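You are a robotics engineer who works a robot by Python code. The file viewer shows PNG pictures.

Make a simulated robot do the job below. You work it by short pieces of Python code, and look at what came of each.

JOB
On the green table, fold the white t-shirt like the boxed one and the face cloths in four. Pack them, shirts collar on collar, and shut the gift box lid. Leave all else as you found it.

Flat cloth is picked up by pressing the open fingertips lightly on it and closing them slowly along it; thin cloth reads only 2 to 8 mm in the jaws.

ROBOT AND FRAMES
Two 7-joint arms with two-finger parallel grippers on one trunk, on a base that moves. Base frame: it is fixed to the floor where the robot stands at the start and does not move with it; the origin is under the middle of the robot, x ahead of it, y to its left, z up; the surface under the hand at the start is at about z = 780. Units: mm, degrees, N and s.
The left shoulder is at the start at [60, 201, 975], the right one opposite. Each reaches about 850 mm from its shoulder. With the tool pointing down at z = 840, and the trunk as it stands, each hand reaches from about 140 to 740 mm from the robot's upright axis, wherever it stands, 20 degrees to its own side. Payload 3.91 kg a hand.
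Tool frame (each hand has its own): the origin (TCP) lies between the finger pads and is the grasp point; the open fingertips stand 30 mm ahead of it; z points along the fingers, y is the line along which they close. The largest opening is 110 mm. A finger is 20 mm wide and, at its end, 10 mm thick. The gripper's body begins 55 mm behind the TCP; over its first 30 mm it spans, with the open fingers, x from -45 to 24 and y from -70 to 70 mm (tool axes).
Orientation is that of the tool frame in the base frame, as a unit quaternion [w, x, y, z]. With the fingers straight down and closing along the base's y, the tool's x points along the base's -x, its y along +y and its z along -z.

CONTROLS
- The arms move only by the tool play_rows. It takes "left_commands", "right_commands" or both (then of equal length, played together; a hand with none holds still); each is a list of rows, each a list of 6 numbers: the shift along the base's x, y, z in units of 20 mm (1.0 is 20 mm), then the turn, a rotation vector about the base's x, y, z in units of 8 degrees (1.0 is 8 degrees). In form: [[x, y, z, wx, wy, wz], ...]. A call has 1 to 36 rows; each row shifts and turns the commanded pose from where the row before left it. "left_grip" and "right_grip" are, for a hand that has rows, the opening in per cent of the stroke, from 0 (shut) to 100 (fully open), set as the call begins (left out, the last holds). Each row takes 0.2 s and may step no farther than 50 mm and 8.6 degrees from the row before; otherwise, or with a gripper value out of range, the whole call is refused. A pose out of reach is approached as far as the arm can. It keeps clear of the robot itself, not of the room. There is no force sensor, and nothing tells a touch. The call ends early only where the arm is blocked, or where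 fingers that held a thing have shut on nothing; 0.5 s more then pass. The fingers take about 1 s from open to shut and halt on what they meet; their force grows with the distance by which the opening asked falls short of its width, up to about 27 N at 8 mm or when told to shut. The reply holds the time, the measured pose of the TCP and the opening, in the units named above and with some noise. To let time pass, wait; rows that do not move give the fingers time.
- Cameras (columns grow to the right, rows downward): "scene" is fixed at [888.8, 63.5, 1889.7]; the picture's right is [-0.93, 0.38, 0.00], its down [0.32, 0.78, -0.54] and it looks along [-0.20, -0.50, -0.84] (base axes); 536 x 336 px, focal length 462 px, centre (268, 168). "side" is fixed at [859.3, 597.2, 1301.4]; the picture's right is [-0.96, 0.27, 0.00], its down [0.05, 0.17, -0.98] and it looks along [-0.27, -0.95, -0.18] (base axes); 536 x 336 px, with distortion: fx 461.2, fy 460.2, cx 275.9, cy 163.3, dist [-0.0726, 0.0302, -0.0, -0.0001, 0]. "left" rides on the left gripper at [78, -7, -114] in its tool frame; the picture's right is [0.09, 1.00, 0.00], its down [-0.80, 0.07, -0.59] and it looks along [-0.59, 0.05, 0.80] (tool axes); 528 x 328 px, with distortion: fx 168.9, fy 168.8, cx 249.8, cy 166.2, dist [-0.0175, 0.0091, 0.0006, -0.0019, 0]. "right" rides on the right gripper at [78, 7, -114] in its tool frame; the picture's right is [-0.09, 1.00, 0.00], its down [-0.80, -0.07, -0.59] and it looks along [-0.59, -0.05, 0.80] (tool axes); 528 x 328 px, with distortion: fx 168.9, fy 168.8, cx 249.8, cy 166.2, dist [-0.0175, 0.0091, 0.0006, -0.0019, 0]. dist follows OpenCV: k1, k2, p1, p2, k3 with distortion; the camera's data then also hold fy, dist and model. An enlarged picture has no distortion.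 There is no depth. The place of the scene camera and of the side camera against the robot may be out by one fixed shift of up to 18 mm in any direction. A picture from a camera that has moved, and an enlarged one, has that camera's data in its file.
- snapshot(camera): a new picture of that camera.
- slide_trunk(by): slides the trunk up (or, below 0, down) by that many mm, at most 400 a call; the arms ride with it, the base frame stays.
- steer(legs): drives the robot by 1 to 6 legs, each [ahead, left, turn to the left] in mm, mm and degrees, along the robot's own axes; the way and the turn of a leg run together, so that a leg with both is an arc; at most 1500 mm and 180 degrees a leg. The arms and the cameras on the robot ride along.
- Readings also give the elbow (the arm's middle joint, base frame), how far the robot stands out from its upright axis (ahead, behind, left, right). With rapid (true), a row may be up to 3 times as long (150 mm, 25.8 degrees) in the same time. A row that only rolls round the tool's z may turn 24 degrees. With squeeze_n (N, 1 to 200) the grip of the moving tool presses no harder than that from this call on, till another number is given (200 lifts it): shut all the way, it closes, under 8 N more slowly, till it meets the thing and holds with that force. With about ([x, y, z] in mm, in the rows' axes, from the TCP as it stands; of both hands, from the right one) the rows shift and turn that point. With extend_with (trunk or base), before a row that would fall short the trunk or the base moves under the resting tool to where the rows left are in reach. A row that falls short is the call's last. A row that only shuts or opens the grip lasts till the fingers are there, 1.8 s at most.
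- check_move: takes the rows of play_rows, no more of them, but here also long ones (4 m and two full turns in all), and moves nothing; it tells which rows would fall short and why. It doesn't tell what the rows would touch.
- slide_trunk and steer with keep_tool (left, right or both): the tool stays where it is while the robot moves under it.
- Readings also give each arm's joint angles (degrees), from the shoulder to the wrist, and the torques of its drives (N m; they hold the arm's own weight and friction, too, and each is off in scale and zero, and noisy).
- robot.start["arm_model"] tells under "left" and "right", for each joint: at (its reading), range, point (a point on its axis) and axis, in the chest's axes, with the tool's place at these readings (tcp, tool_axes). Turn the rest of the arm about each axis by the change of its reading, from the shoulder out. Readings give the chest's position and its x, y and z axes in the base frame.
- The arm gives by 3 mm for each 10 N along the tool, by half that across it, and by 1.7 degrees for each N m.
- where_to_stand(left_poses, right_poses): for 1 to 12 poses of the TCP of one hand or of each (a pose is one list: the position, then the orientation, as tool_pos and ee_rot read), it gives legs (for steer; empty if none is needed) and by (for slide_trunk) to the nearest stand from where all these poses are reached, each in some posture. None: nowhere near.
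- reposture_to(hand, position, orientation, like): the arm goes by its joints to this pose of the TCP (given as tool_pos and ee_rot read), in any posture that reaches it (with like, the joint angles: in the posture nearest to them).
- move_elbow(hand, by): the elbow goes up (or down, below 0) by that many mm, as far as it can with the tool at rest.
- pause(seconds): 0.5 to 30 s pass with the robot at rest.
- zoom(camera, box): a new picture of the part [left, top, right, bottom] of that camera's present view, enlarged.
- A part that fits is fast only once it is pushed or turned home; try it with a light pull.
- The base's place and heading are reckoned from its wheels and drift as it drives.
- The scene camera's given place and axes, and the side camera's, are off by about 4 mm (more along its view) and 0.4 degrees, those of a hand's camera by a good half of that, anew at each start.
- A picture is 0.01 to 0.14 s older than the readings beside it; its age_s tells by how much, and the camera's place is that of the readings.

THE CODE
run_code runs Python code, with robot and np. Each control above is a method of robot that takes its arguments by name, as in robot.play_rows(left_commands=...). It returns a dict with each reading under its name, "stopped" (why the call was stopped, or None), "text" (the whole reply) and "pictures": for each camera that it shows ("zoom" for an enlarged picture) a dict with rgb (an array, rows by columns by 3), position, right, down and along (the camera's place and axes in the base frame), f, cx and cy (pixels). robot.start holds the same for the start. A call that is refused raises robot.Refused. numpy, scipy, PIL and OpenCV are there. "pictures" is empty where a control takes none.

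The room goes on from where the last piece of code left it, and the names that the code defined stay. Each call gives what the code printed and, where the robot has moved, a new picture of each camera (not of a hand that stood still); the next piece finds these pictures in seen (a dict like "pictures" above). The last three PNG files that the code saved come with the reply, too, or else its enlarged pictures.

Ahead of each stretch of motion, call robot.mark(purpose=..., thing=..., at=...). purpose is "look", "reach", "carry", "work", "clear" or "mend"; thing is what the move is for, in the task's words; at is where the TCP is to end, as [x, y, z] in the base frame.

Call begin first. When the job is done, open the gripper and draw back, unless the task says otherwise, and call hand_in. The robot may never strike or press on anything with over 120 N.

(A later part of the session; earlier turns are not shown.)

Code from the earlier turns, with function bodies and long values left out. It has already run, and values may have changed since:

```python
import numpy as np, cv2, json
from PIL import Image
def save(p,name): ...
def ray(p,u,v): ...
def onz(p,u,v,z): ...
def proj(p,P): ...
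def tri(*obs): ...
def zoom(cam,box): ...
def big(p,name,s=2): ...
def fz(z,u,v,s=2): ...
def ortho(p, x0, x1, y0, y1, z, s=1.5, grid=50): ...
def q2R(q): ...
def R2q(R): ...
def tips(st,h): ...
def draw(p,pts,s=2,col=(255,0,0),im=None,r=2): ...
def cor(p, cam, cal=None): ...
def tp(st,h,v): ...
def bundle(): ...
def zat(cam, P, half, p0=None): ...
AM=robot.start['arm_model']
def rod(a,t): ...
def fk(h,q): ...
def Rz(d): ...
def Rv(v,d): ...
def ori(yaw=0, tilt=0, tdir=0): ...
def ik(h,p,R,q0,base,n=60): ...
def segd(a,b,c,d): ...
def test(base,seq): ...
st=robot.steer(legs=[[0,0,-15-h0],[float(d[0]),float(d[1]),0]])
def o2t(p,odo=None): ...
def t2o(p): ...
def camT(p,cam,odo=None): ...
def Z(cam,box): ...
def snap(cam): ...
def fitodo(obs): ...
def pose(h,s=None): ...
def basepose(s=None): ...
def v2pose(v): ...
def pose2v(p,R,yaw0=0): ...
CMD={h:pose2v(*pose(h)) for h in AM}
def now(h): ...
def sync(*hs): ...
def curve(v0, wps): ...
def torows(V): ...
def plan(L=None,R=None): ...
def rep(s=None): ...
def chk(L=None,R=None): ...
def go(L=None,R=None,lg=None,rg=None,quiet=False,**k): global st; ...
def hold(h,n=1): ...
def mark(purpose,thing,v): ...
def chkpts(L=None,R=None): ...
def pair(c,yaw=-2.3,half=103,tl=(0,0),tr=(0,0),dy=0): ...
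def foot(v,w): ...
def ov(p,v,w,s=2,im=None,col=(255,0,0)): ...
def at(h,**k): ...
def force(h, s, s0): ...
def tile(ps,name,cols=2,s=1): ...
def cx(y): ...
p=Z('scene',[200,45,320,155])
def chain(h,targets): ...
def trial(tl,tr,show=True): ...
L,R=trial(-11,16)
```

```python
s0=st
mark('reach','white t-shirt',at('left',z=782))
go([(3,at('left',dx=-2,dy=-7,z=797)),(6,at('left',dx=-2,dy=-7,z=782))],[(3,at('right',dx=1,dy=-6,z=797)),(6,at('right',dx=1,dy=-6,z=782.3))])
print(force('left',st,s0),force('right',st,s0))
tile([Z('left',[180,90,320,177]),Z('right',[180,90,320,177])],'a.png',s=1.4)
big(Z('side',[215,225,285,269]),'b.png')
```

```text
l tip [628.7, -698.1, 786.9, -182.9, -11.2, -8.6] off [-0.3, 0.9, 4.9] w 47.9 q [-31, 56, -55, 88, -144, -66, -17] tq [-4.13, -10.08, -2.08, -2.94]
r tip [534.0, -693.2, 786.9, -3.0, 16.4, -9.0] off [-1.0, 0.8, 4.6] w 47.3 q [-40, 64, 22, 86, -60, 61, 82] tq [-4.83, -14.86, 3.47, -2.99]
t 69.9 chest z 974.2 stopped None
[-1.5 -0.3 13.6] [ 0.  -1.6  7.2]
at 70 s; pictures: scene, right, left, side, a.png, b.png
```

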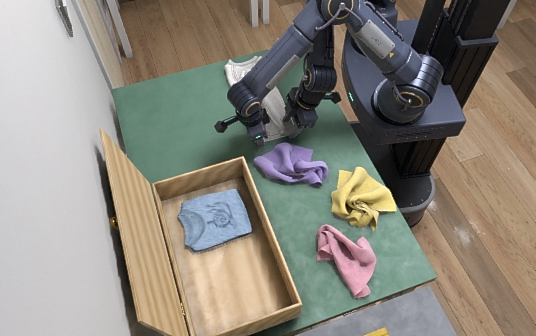

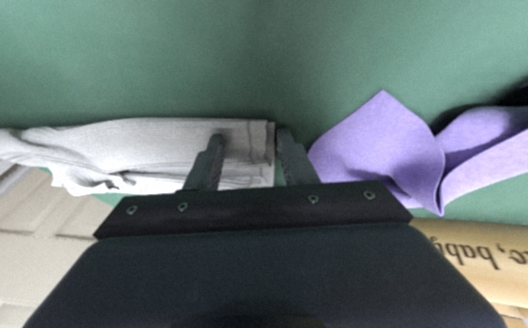

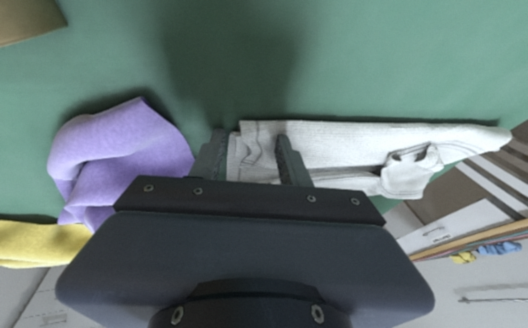

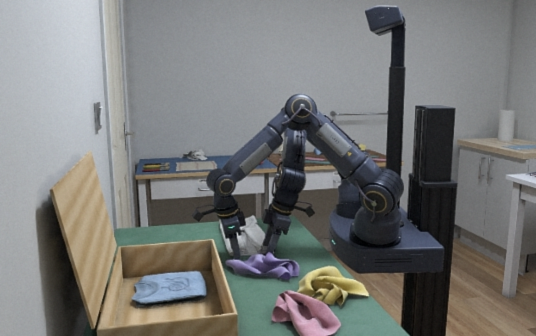

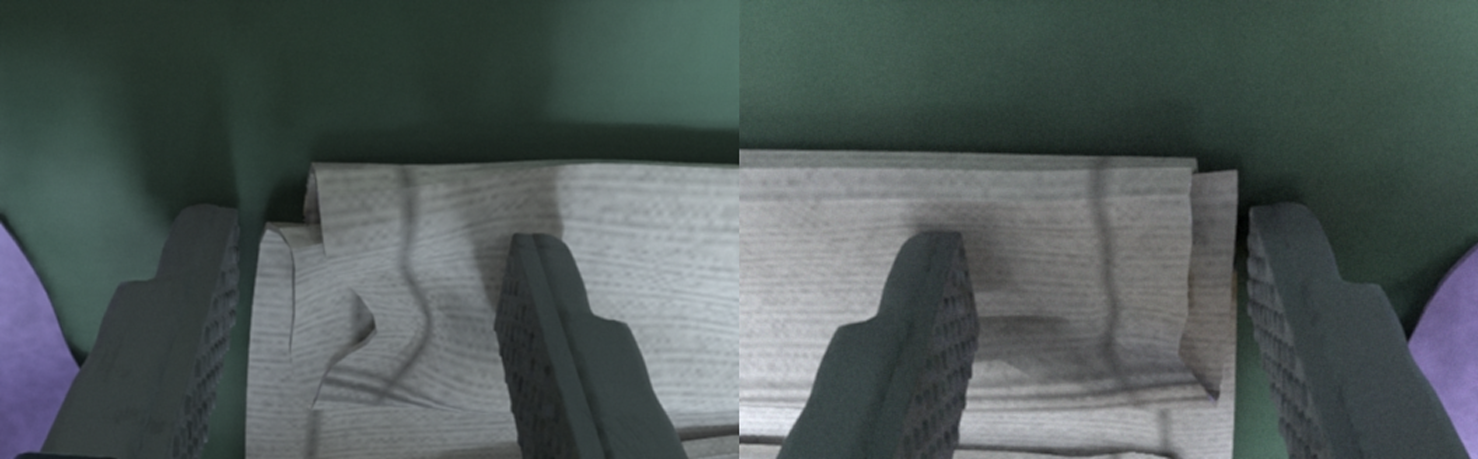

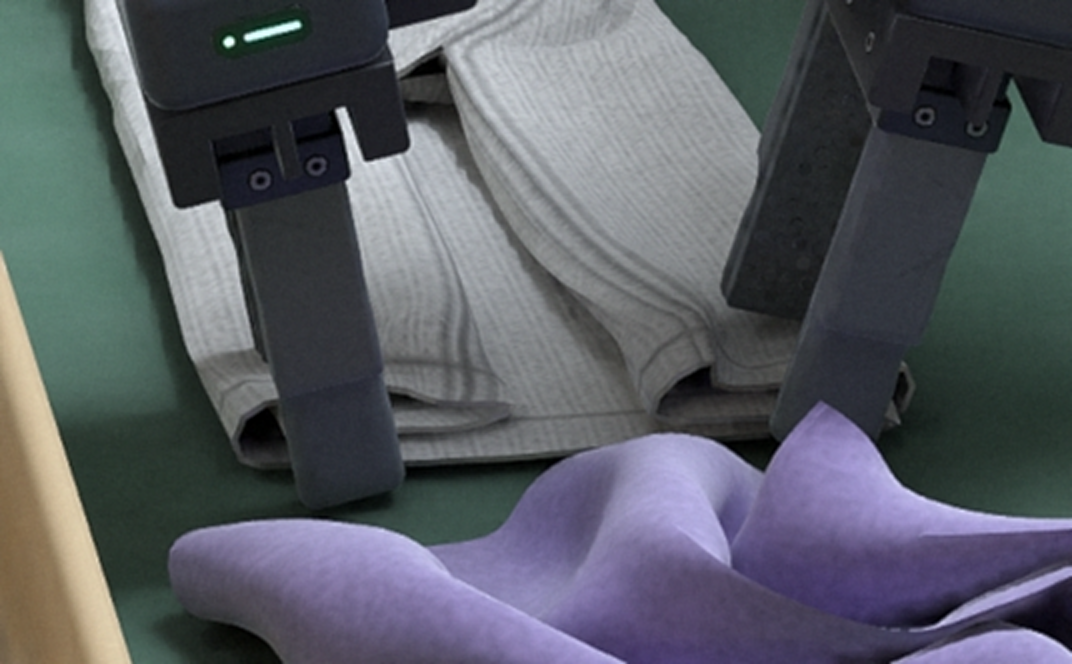

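```python
mark('work','white t-shirt',at('left'))
go([(2,at('left',dz=1)),(9,at('left',dz=3.5))],[(2,at('right',dz=.7)),(9,at('right',dz=3.2))],lg=0,rg=0,squeeze_n=7.5)
print(force('left',st,s0),force('right',st,s0))
tile([Z('left',[180,90,320,177]),Z('right',[180,90,320,177])],'a.png',s=1.4)
big(Z('side',[215,225,285,269]),'b.png')
p=Z('scene',[200,45,320,155]);Image.fromarray(ortho(p,430,730,-1070,-620,786,s=2)).save('c.png')
```

```text
l tip [628.6, -698.1, 785.7, -182.7, -11.2, -9.1] off [-0.4, 0.9, 0.2] w 4.8 q [-31, 55, -55, 88, -144, -66, -17] tq [-5.94, -14.7, -2.5, -4.49]
r tip [534.6, -693.2, 786.9, -3.1, 16.0, -9.1] off [-0.4, 0.8, 1.4] w 6.1 q [-40, 64, 22, 86, -60, 61, 82] tq [-5.45, -18.61, 3.68, -4.11]
t 75.9 chest z 973.7 stopped None
[ 0.3 -0.3  0.5] [ 0.9  0.1 -0.7]
at 76 s; pictures: scene, right, left, side, a.png, b.png, c.png
```

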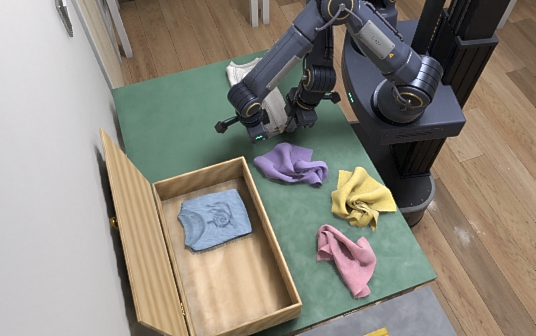

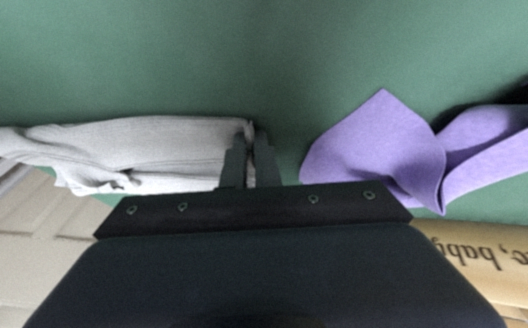

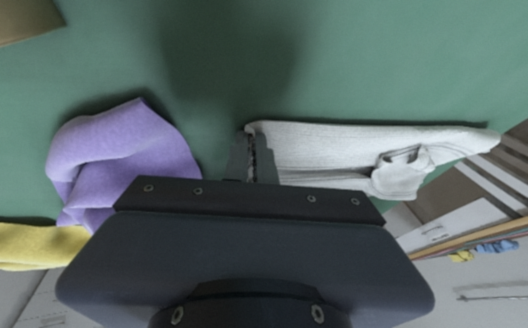

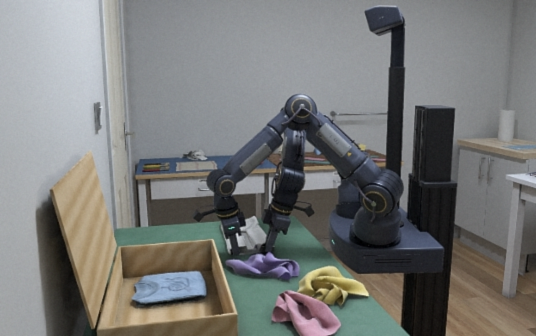

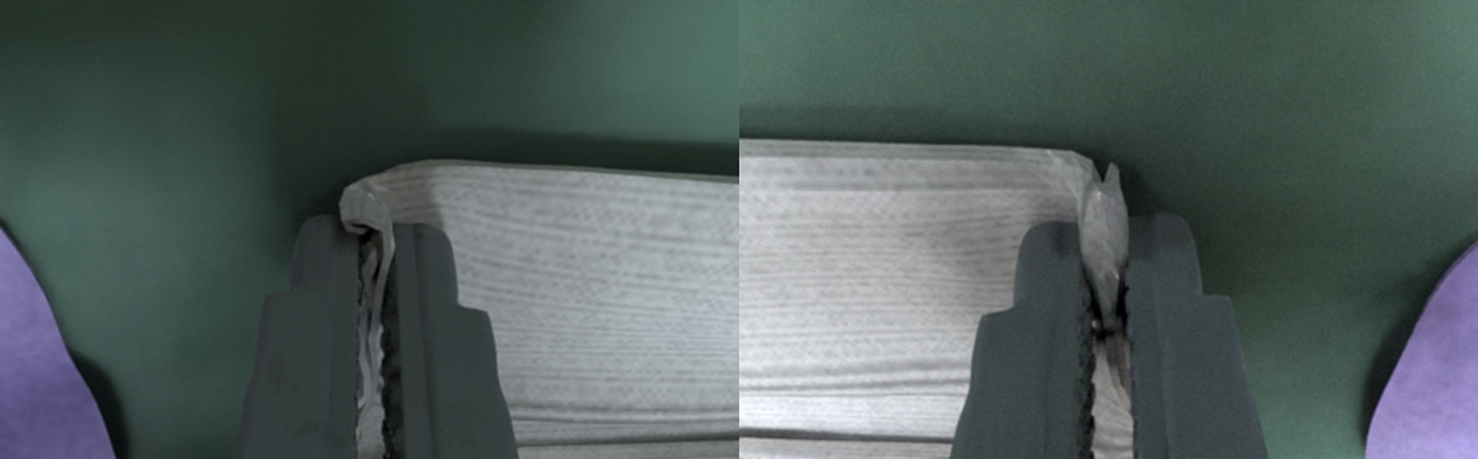

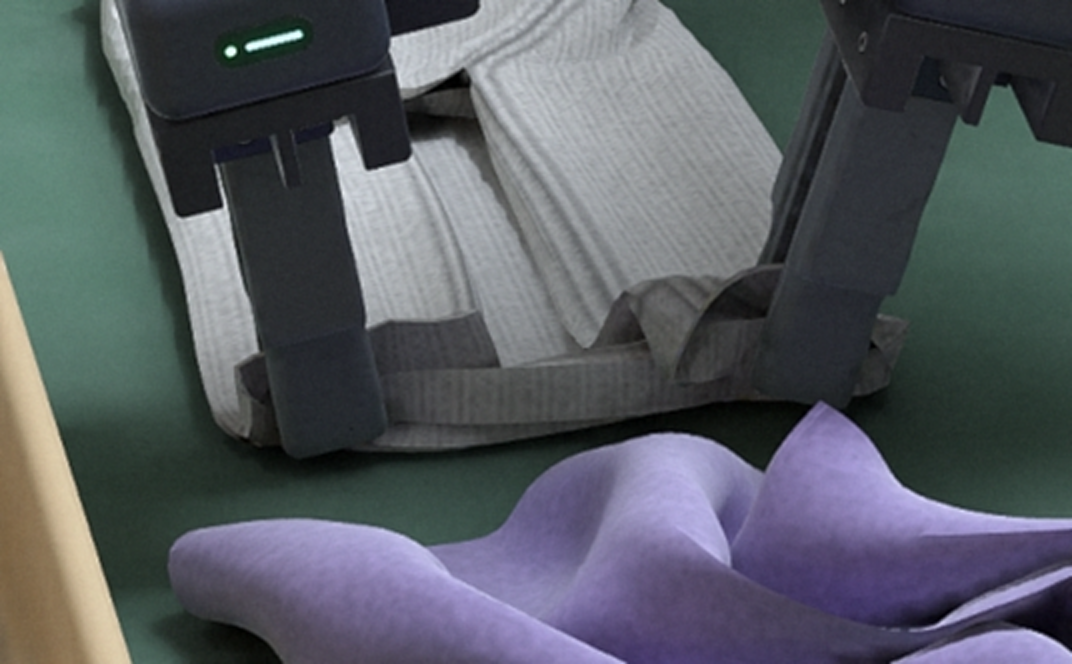

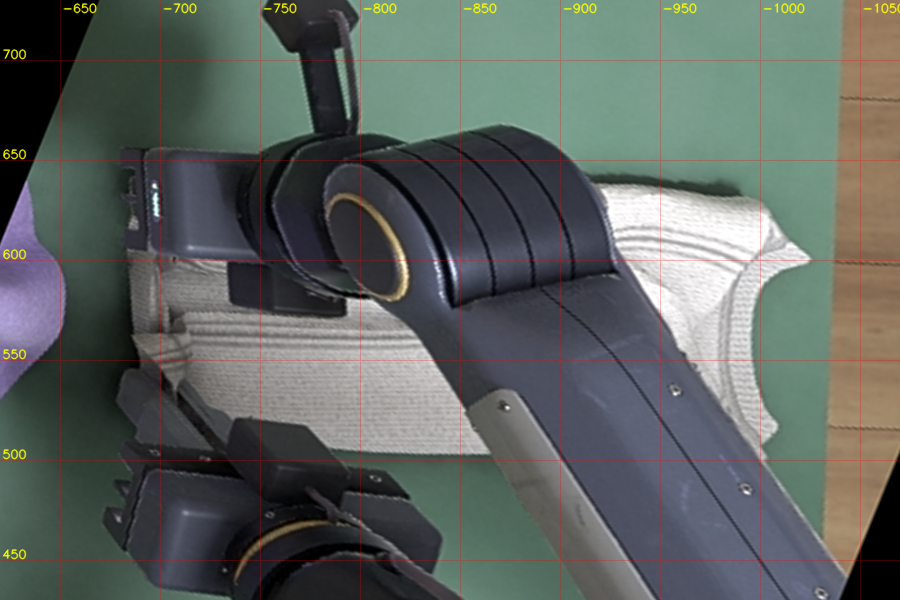

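```python
a0,b0=CMD['left'].copy(),CMD['right'].copy()
def hf(dy,z,ty):
    return [a0[0]+dy*.075,a0[1]+dy,z,-184,-11,ty],[b0[0]+dy*.075,b0[1]+dy,z,-4,16,ty]
w=[(3,hf(-7,815,-7)),(7,hf(-52,877,-2)),(11,hf(-132,912,4)),(15,hf(-215,880,10)),(18,hf(-250,845,13))]
L=[(t,p[0]) for t,p in w];R=[(t,p[1]) for t,p in w]
c=chk(L,R)
if 'every row' in c['text']:
    mark('work','white t-shirt',L[-1][1])
    go(L,R,lg=0,rg=0,squeeze_n=200)
    p=Z('scene',[200,45,320,155]);Image.fromarray(ortho(p,430,730,-1070,-620,795,s=2)).save('a.png');big(Z('side',[190,190,300,260]),'b.png')
    tile([Z('left',[100,30,400,200]),Z('right',[100,30,400,200])],'c.png',s=1.4)
```

```text
left_commands 18 max step 24.9 1.6
right_commands 18 max step 24.9 1.6
every row is in reach
l tip [610.0, -948.5, 845.1, -184.0, -11.4, 12.9] off [-0.2, 0.5, 0.1] w 3.7 q [-46, 82, -59, 38, -145, -100, 27] tq [-6.21, -21.91, -2.98, -4.64]
r tip [516.1, -943.3, 846.5, -3.8, 15.9, 12.8] off [-0.2, 0.7, 1.5] w 5.1 q [13, 30, 35, 115, -42, 37, 38] tq [-5.77, -12.17, 3.84, -4.31]
t 80.9 chest z 974.2 stopped None
at 81 s; pictures: scene, right, left, side, a.png, b.png, c.png
```

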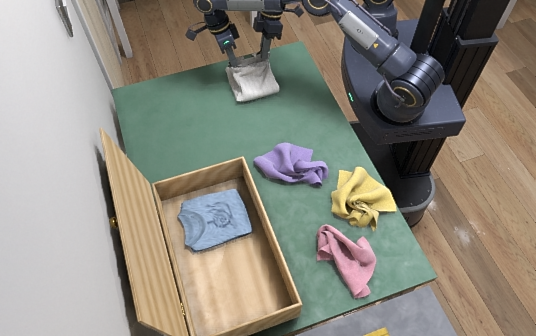

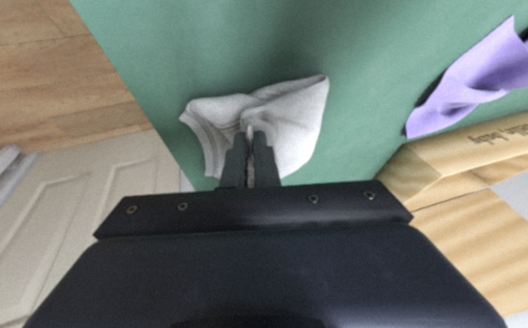

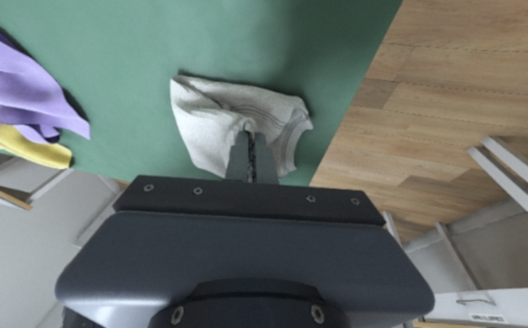

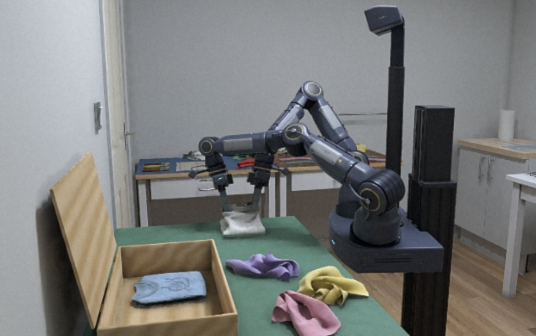

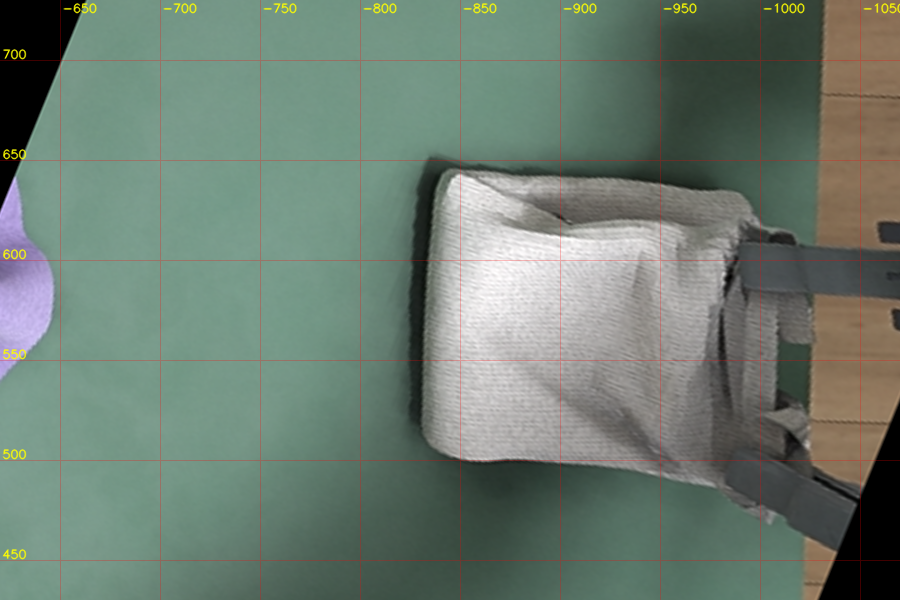

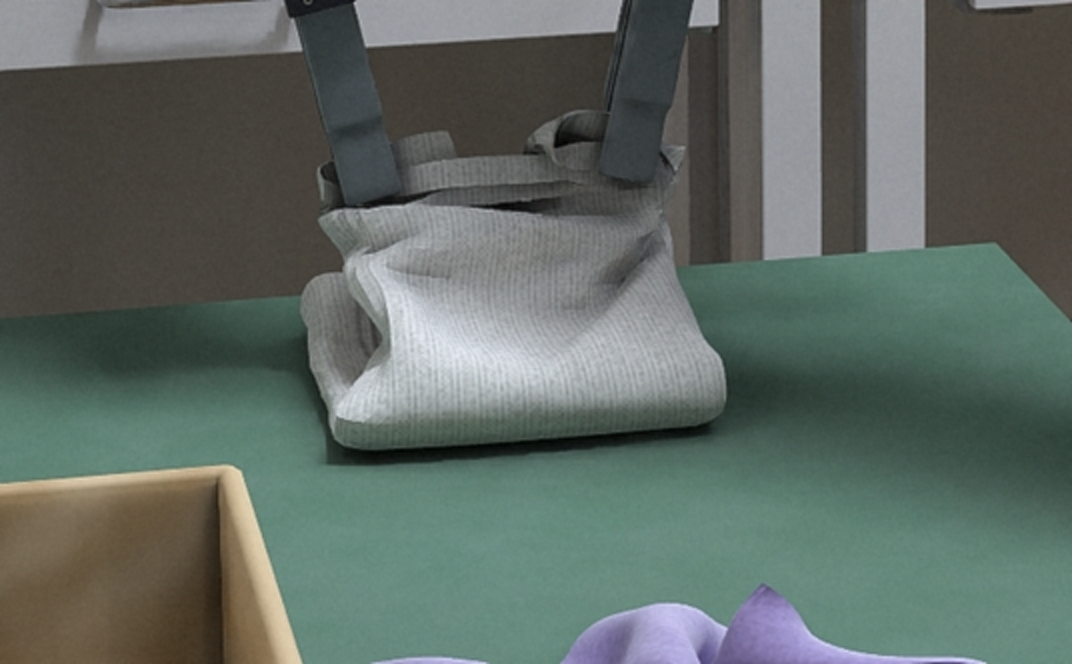

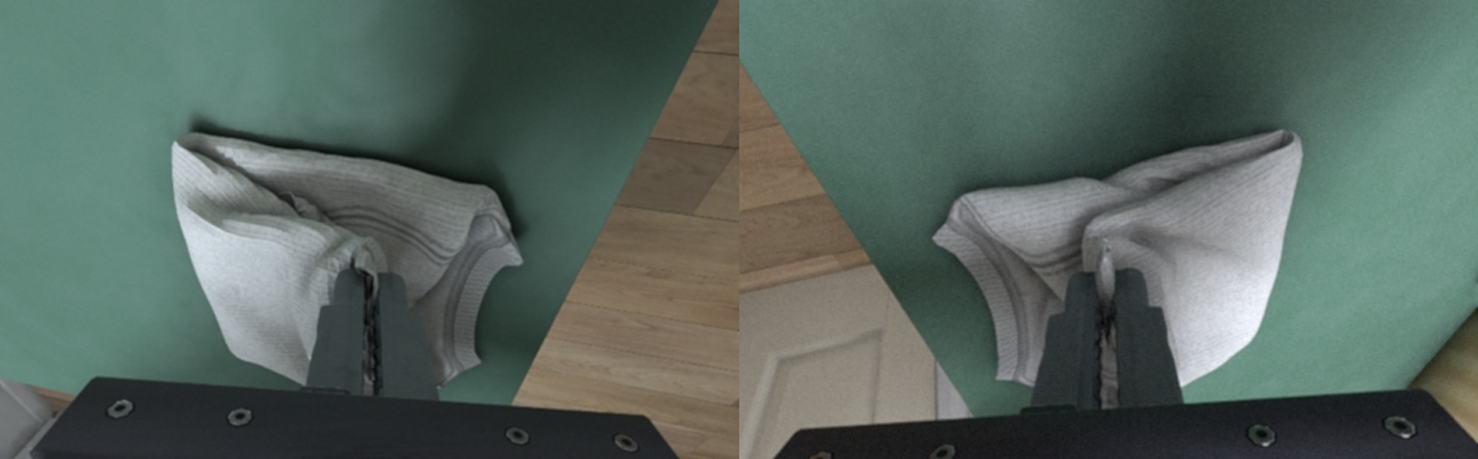

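```python
pl=Z('left',[100,30,400,200]);pr=Z('right',[100,30,400,200])
def T2(a,b,s=1.4):
    X,e=tri(fz(pl,*a,s),fz(pr,*b,s));return X.round(1),e
print('far tip',T2((521,264),(259,379)));print('near tip',T2((480,364),(194,238)))
print('far shoulder',onz(*fz(pl,497,190,1.4),795).round(),'near shoulder',onz(*fz(pr,223,195,1.4),800).round())
print('far fold',onz(*fz(pl,178,138,1.4),795).round(),'near fold',onz(*fz(pr,560,135,1.4),795).round())
for tl,ty in((-11,20),(-6,25),(-3,30)):
    print(tl,ty);chkpts([[612,-960,826,-184,tl,ty]],[[514,-952,826,-4,18,ty]])
```

```text
far tip (array([  603. , -1008.9,   799.3]), [0.1, 0.1])
near tip (array([  514.1, -1007.5,   782.2]), [0.3, 0.3])
far shoulder [ 634. -991.  795.] near shoulder [ 489. -985.  800.]
far fold [ 643. -848.  795.] near fold [ 503. -839.  795.]
-11 20
every row is in reach
-6 25
every row is in reach
-3 30
every row is in reach
at 81 s; pictures: scene, side, 173_zoom.png, 174_zoom.png
```

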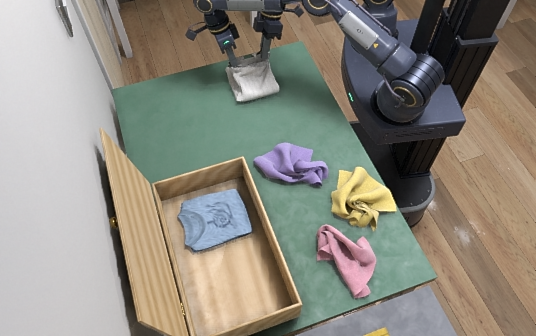

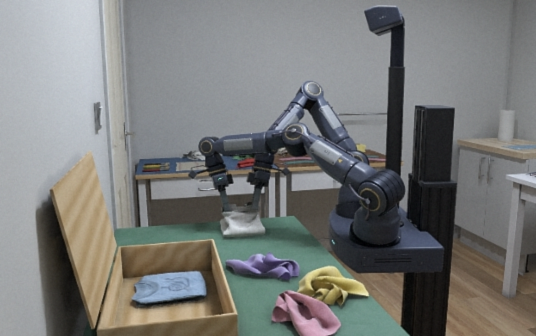

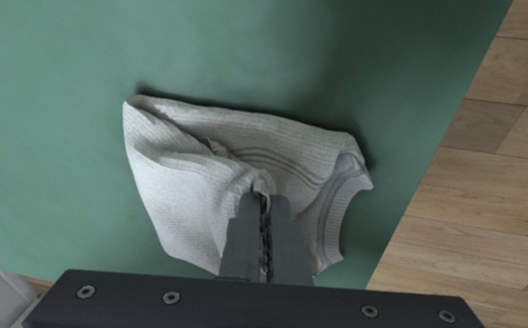

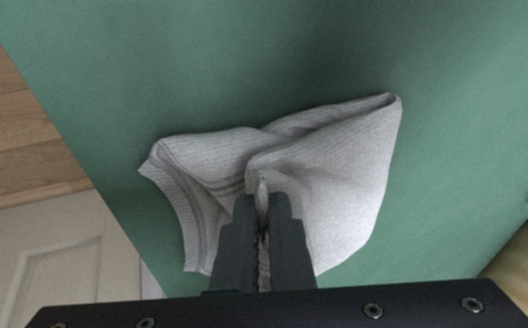

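```python
L=[(5,[613,-961,824,-184,-8,26])];R=[(5,[514,-955,825,-4,17,26])]
c=chk(L,R)
if 'every row' in c['text']:
    mark('work','white t-shirt',L[-1][1])
    go(L,R)
    p=Z('scene',[200,45,320,155]);Image.fromarray(ortho(p,430,730,-1070,-620,800,s=2)).save('a.png');big(Z('side',[190,190,300,260]),'b.png')
    tile([Z('left',[100,30,400,200]),Z('right',[100,30,400,200])],'c.png',s=1.4)
```

```text
left_commands 5 max step 7.6 3.4
right_commands 5 max step 7.3 3.3
every row is in reach
l tip [613.6, -959.7, 824.4, -184.0, -8.3, 26.1] off [0.6, 1.3, 0.4] w 3.7 q [-37, 93, -46, 9, -164, -116, 39] tq [-6.49, -23.15, -1.39, -5.76]
r tip [514.0, -953.8, 826.5, -4.3, 17.2, 26.0] off [-0.0, 1.2, 1.5] w 4.8 q [32, 35, 45, 116, -32, 30, 20] tq [-5.64, -13.72, 4.6, -2.91]
t 82.9 chest z 974.1 stopped None
at 83 s; pictures: scene, right, left, side, a.png, b.png, c.png
```

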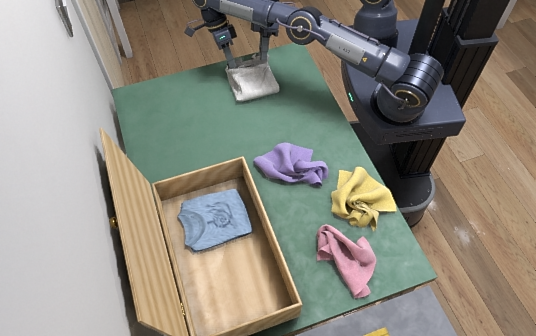

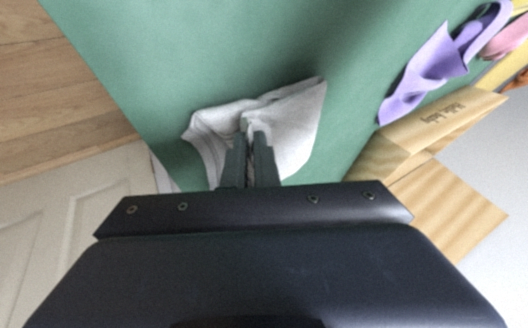

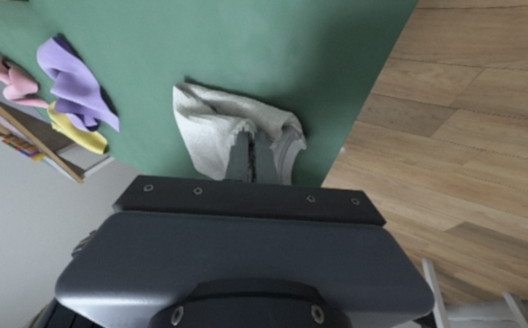

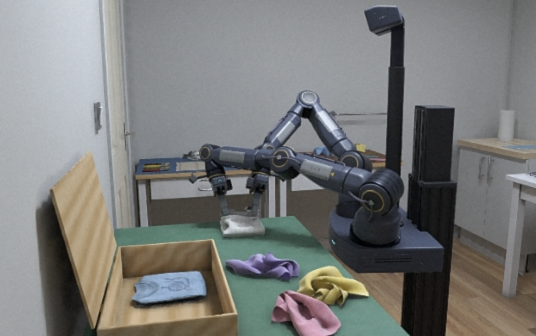

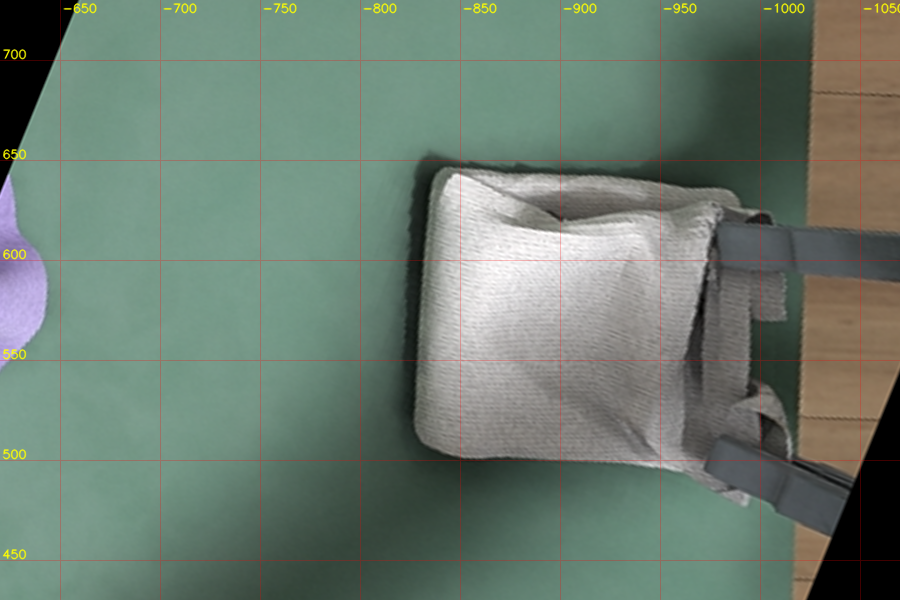

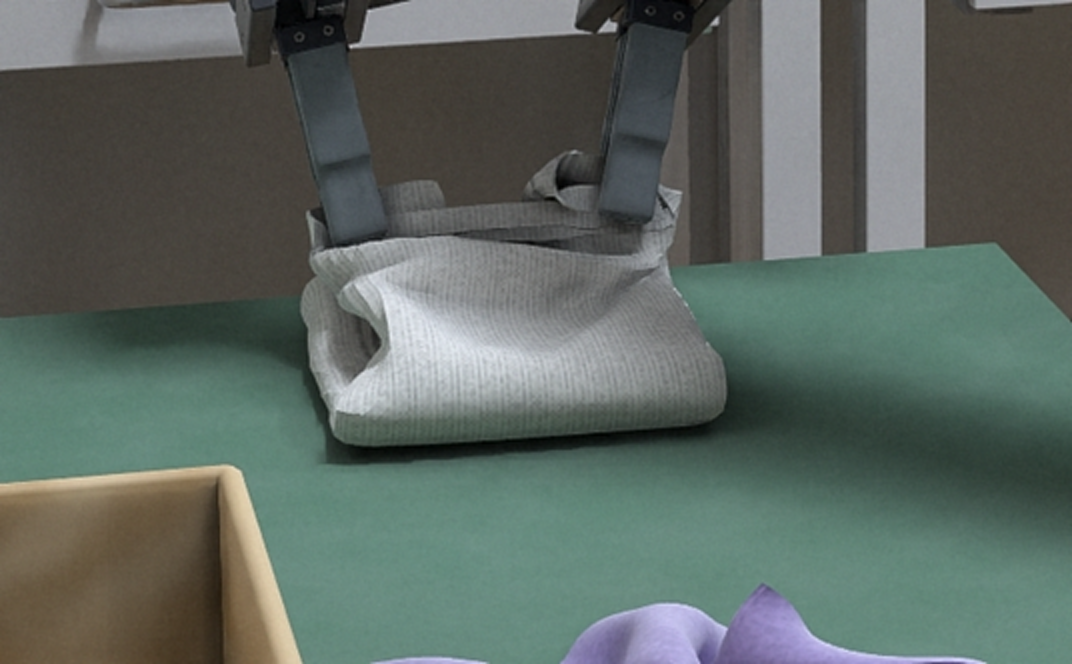

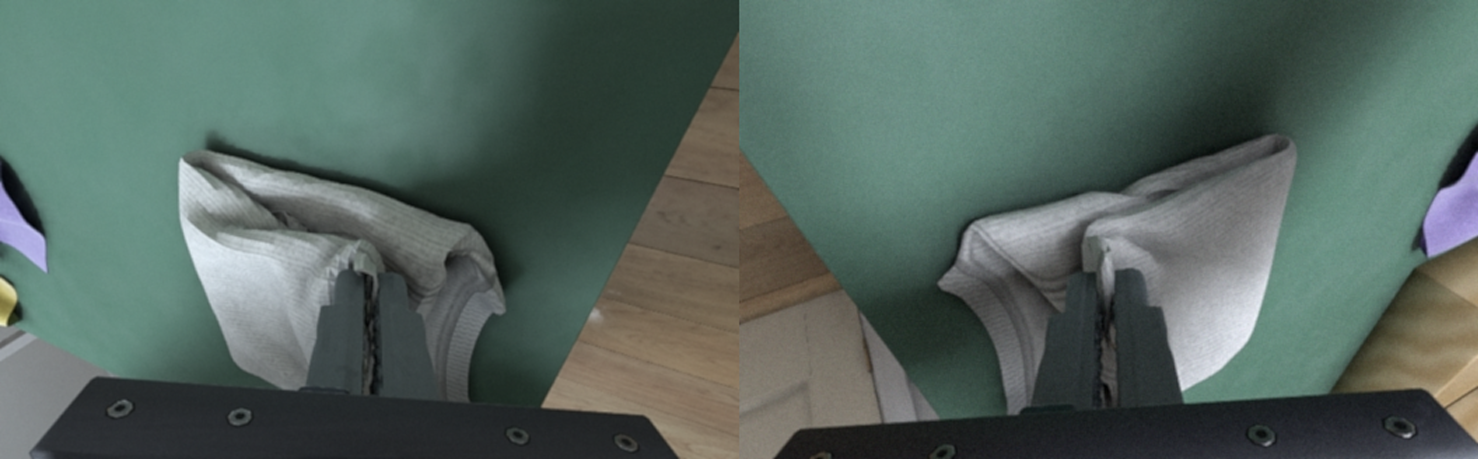

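```python
L=[(3,at('left',dy=-2,ty=24)),(7,at('left',dy=-40,dz=8,ty=10)),(12,at('left',dy=-55,dz=70,dx=5,ty=-5,tx=-5))]
R=[(3,at('right',dy=-2,ty=24)),(7,at('right',dy=-40,dz=8,ty=14)),(12,at('right',dy=-60,dz=70,dx=-25,ty=3,tx=14))]
c=chk(L,R)
if 'every row' in c['text']:
    mark('clear','white t-shirt',L[-1][1])
    go(L,R,lg=26,rg=26)
    p=Z('scene',[215,45,295,110]);Image.fromarray(ortho(p,450,690,-1050,-790,800,s=3)).save('a.png');big(Z('side',[205,200,285,250]),'b.png')
    tile([Z('left',[100,30,400,200]),Z('right',[100,30,400,200])],'c.png',s=1.4)
```

```text
left_commands 12 max step 16.8 4.3
right_commands 12 max step 18.4 3.0
every row is in reach
l tip [618.1, -1015.2, 894.4, -184.2, -5.3, -4.8] off [0.1, 0.8, 0.4] w 25.8 q [-48, 75, -56, 39, -138, -90, 28] tq [-6.19, -21.4, -2.2, -5.54]
r tip [488.1, -1014.1, 895.7, -4.2, 14.0, 3.1] off [-0.9, 0.9, 0.7] w 25.8 q [19, 18, 38, 114, -37, 49, 29] tq [-4.65, -10.27, 3.29, -4.66]
t 86.0 chest z 974.8 stopped None
at 86 s; pictures: scene, right, left, side, a.png, b.png, c.png
```

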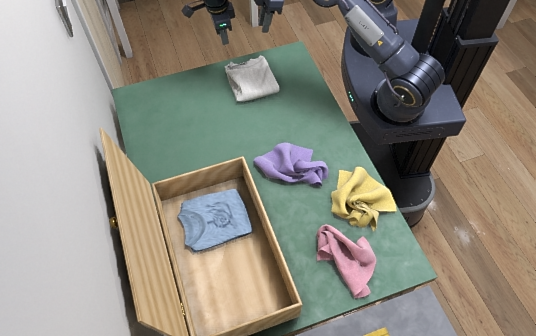

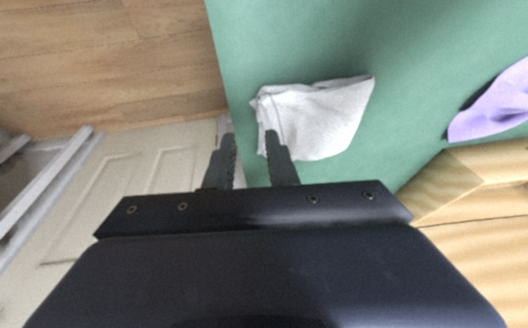

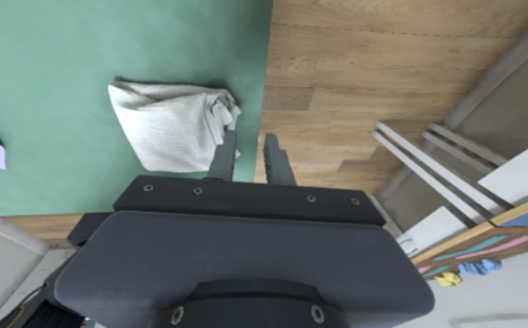

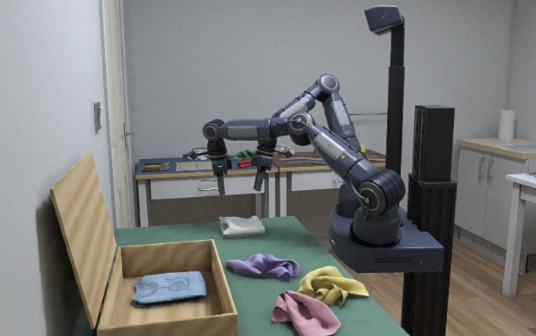

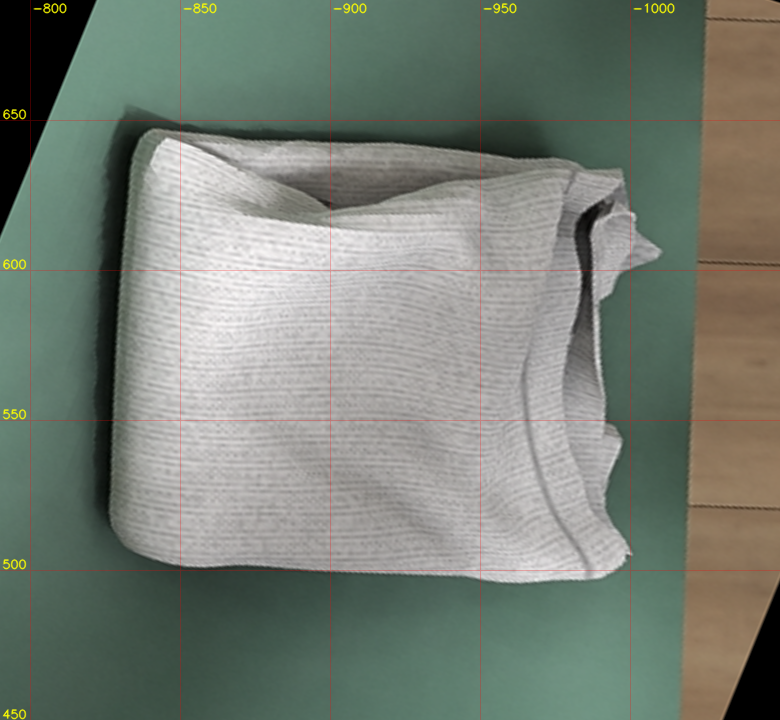

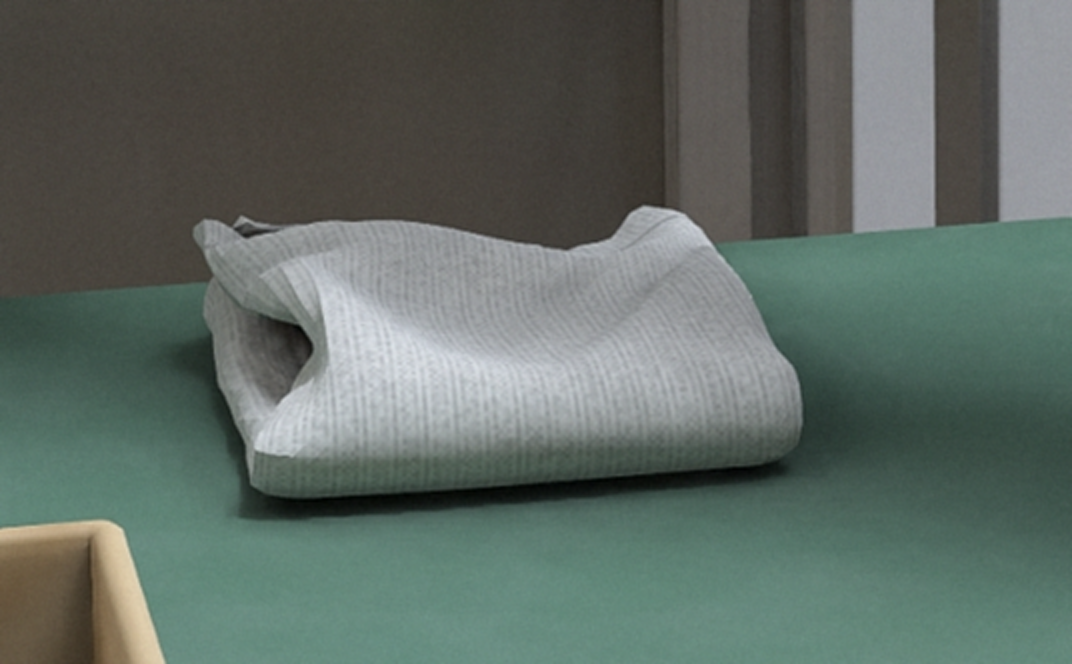

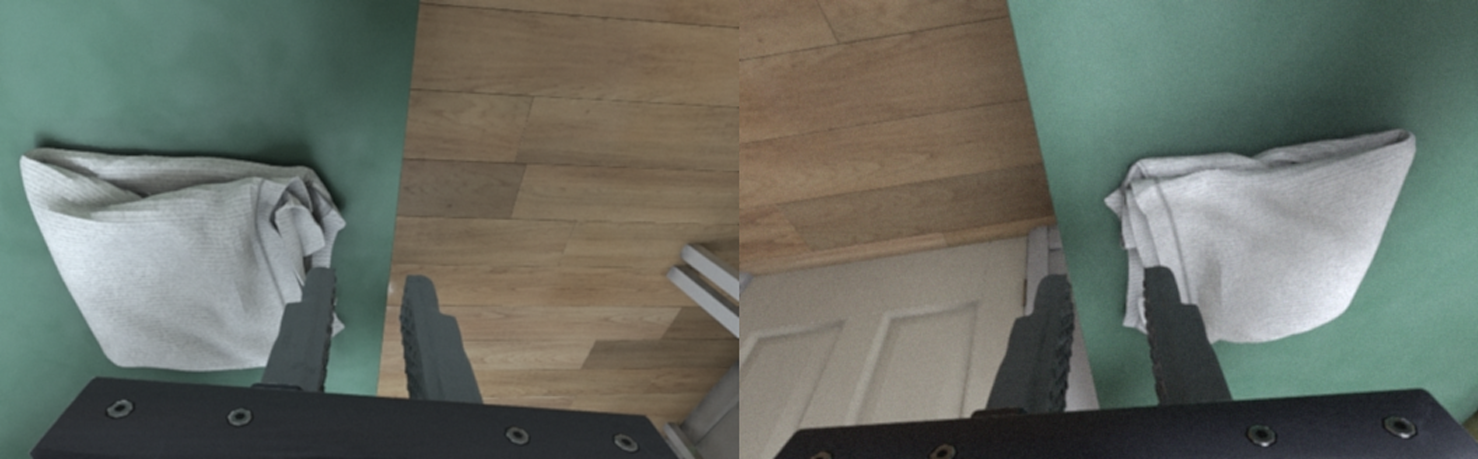

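```python
gL=np.array([574,-851,828,-183,0,-15])
L=[(6,[590,-900,880,-183,-2,-11]),(11,gL)]
V=plan(L)
more=[[574,-851,790,-183,0,-15],[574,-890,900,-183,0,-5],[590,-880,990,-190,0,0],[700,-700,1060,-230,12,3],[860,-500,1045,-272,28,3],[905,-487,975,-272,32,0],[850,-484,890,-272,28,0],[790,-482,828,-272,25,0]]
chkpts(list(V['left'][1:])+more)
q0={h:np.array(st[h+'_joint angles']) for h in AM}
test(basepose(),[(str(i),v2pose(np.array(m,float)),None) for i,m in enumerate(more)])
```

```text
every row is in reach
0: l err 0 q [-52, 57, -52, 100, -129, -48, -10] 
1: l err 0 q [-64, 58, -63, 82, -143, -70, 12] 
2: l err 0 q [-62, 55, -66, 67, -151, -87, 10] 
3: l err 0 q [-48, 43, -71, 62, -163, -82, -47] 
4: l err 0 q [-8, 44, -54, 41, -158, -69, -107] 
5: l err 0 q [0, 50, -49, 41, -152, -58, -111] 
6: l err 0 q [-4, 46, -48, 64, -152, -44, -118] 
7: l err 0 q [-5, 43, -45, 81, -150, -33, -125]
at 86 s; pictures: scene, side
```

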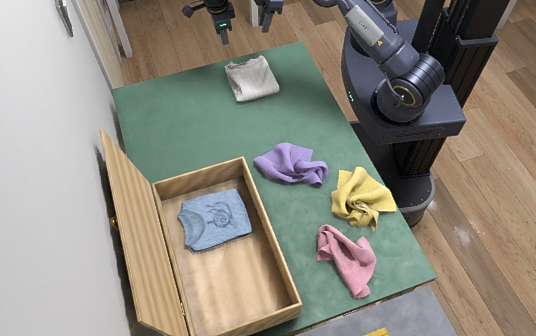

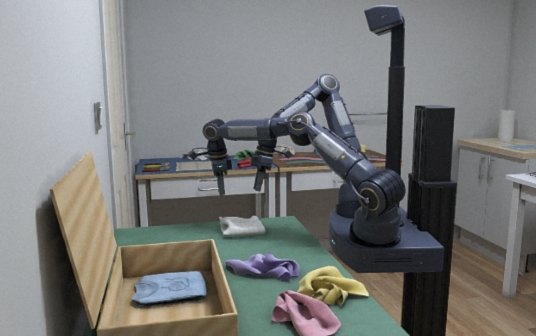

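```python
mark('reach','white t-shirt',gL)
go(L,lg=52)
big(ov(Z('left',[120,40,390,208]),np.r_[now('left')[:2],790,now('left')[3:]],52,s=1),'a.png')
big(Z('side',[195,190,295,253]),'b.png')
```

```text
l tip [574.1, -849.0, 828.7, -183.1, -0.3, -14.6] off [0.1, 2.0, 0.7] w 51.7 q [-56, 53, -57, 99, -133, -53, -6] tq [-5.03, -13.88, -2.45, -5.26]
r tip [488.3, -1013.6, 896.0, -4.1, 14.0, 3.1] off [-0.7, 1.4, 1.0] w 25.8 q [19, 18, 38, 114, -37, 49, 29] tq [-4.35, -11.06, 3.56, -4.63]
t 88.5 chest z 974.8 stopped None
at 89 s; pictures: scene, left, side, a.png, b.png
```

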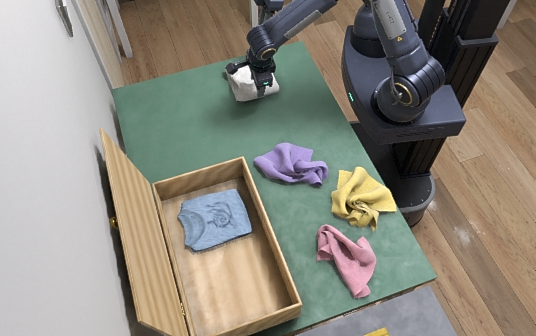

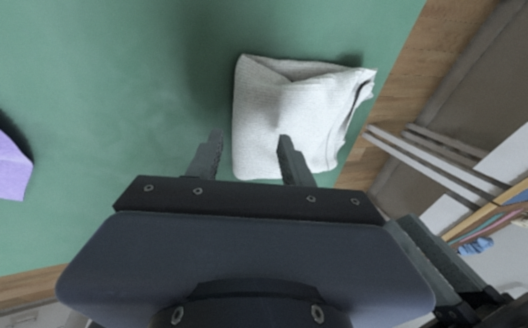

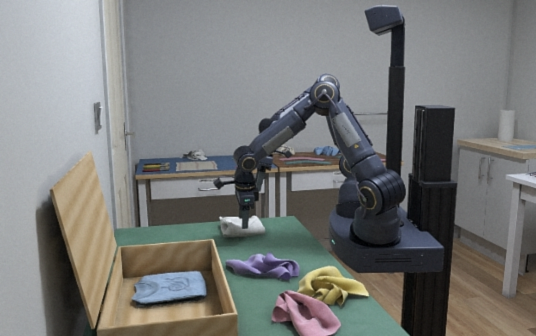

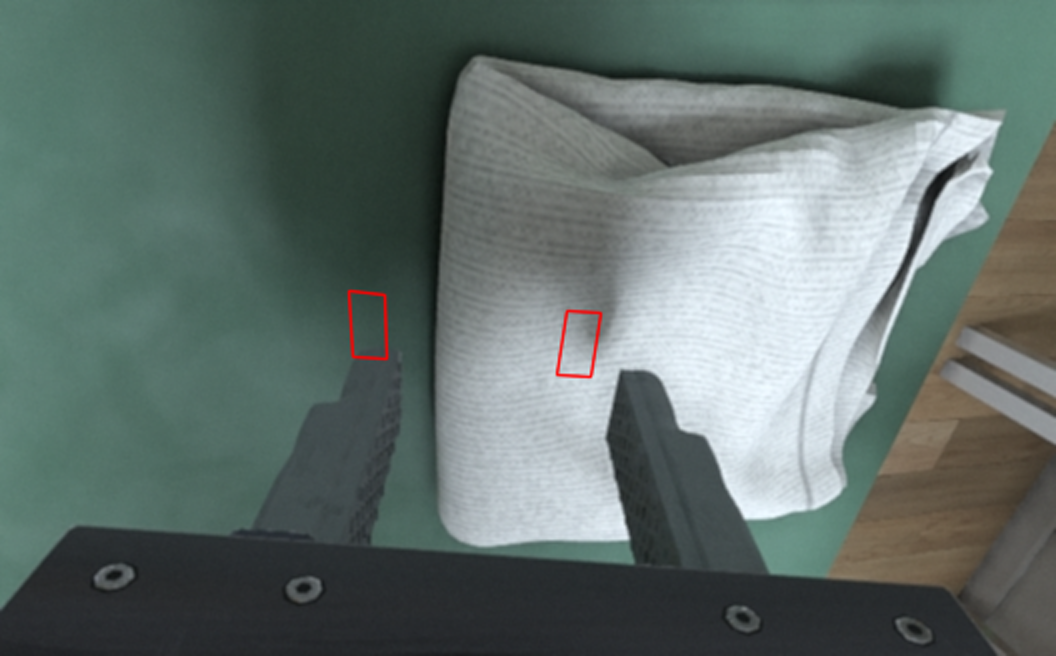

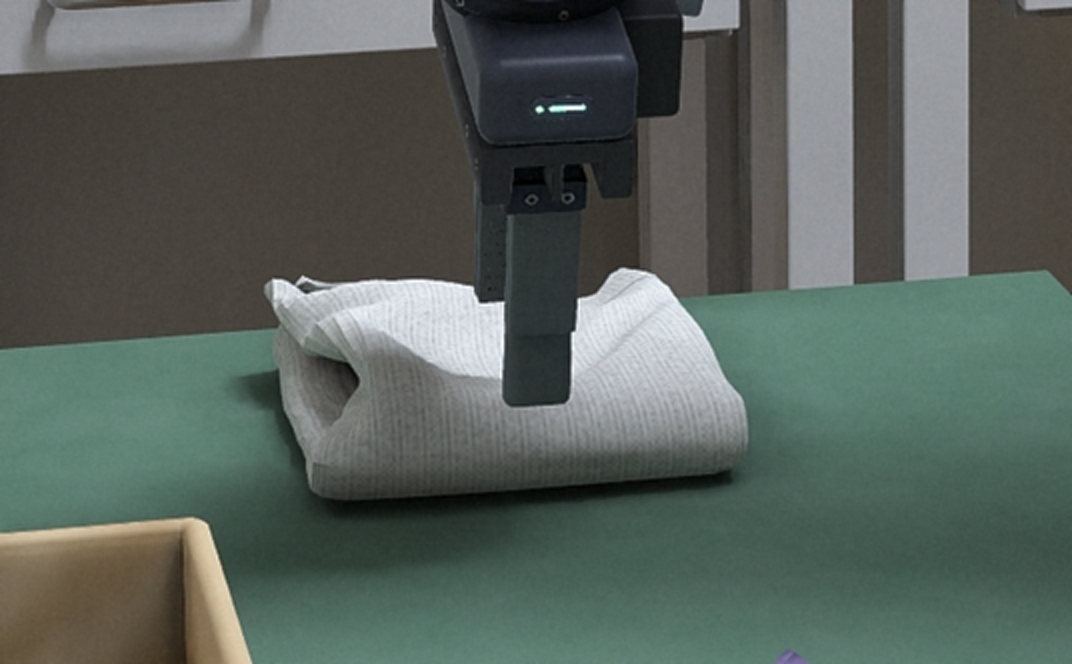

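```python
s0=st
mark('reach','white t-shirt',at('left',z=786))
go([(3,at('left',dy=-4,dx=-1,z=803)),(6,at('left',dy=-5,dx=-1,z=785.5))])
print(force('left',st,s0))
big(Z('left',[160,60,380,196]),'a.png')
big(Z('side',[205,200,285,250]),'b.png')
```

```text
l tip [573.2, -854.4, 788.8, -183.2, -0.3, -14.4] off [0.2, 1.6, 3.3] w 51.7 q [-53, 57, -53, 99, -130, -48, -10] tq [-4.83, -11.0, -1.69, -3.34]
r tip [488.0, -1013.6, 896.2, -4.1, 14.0, 3.1] off [-1.0, 1.4, 1.2] w 25.8 q [19, 18, 38, 114, -37, 49, 29] tq [-4.71, -10.26, 3.18, -4.76]
t 90.0 chest z 975.0 stopped None
[1.2 0.3 6.8]
at 90 s; pictures: scene, left, side, a.png, b.png
```

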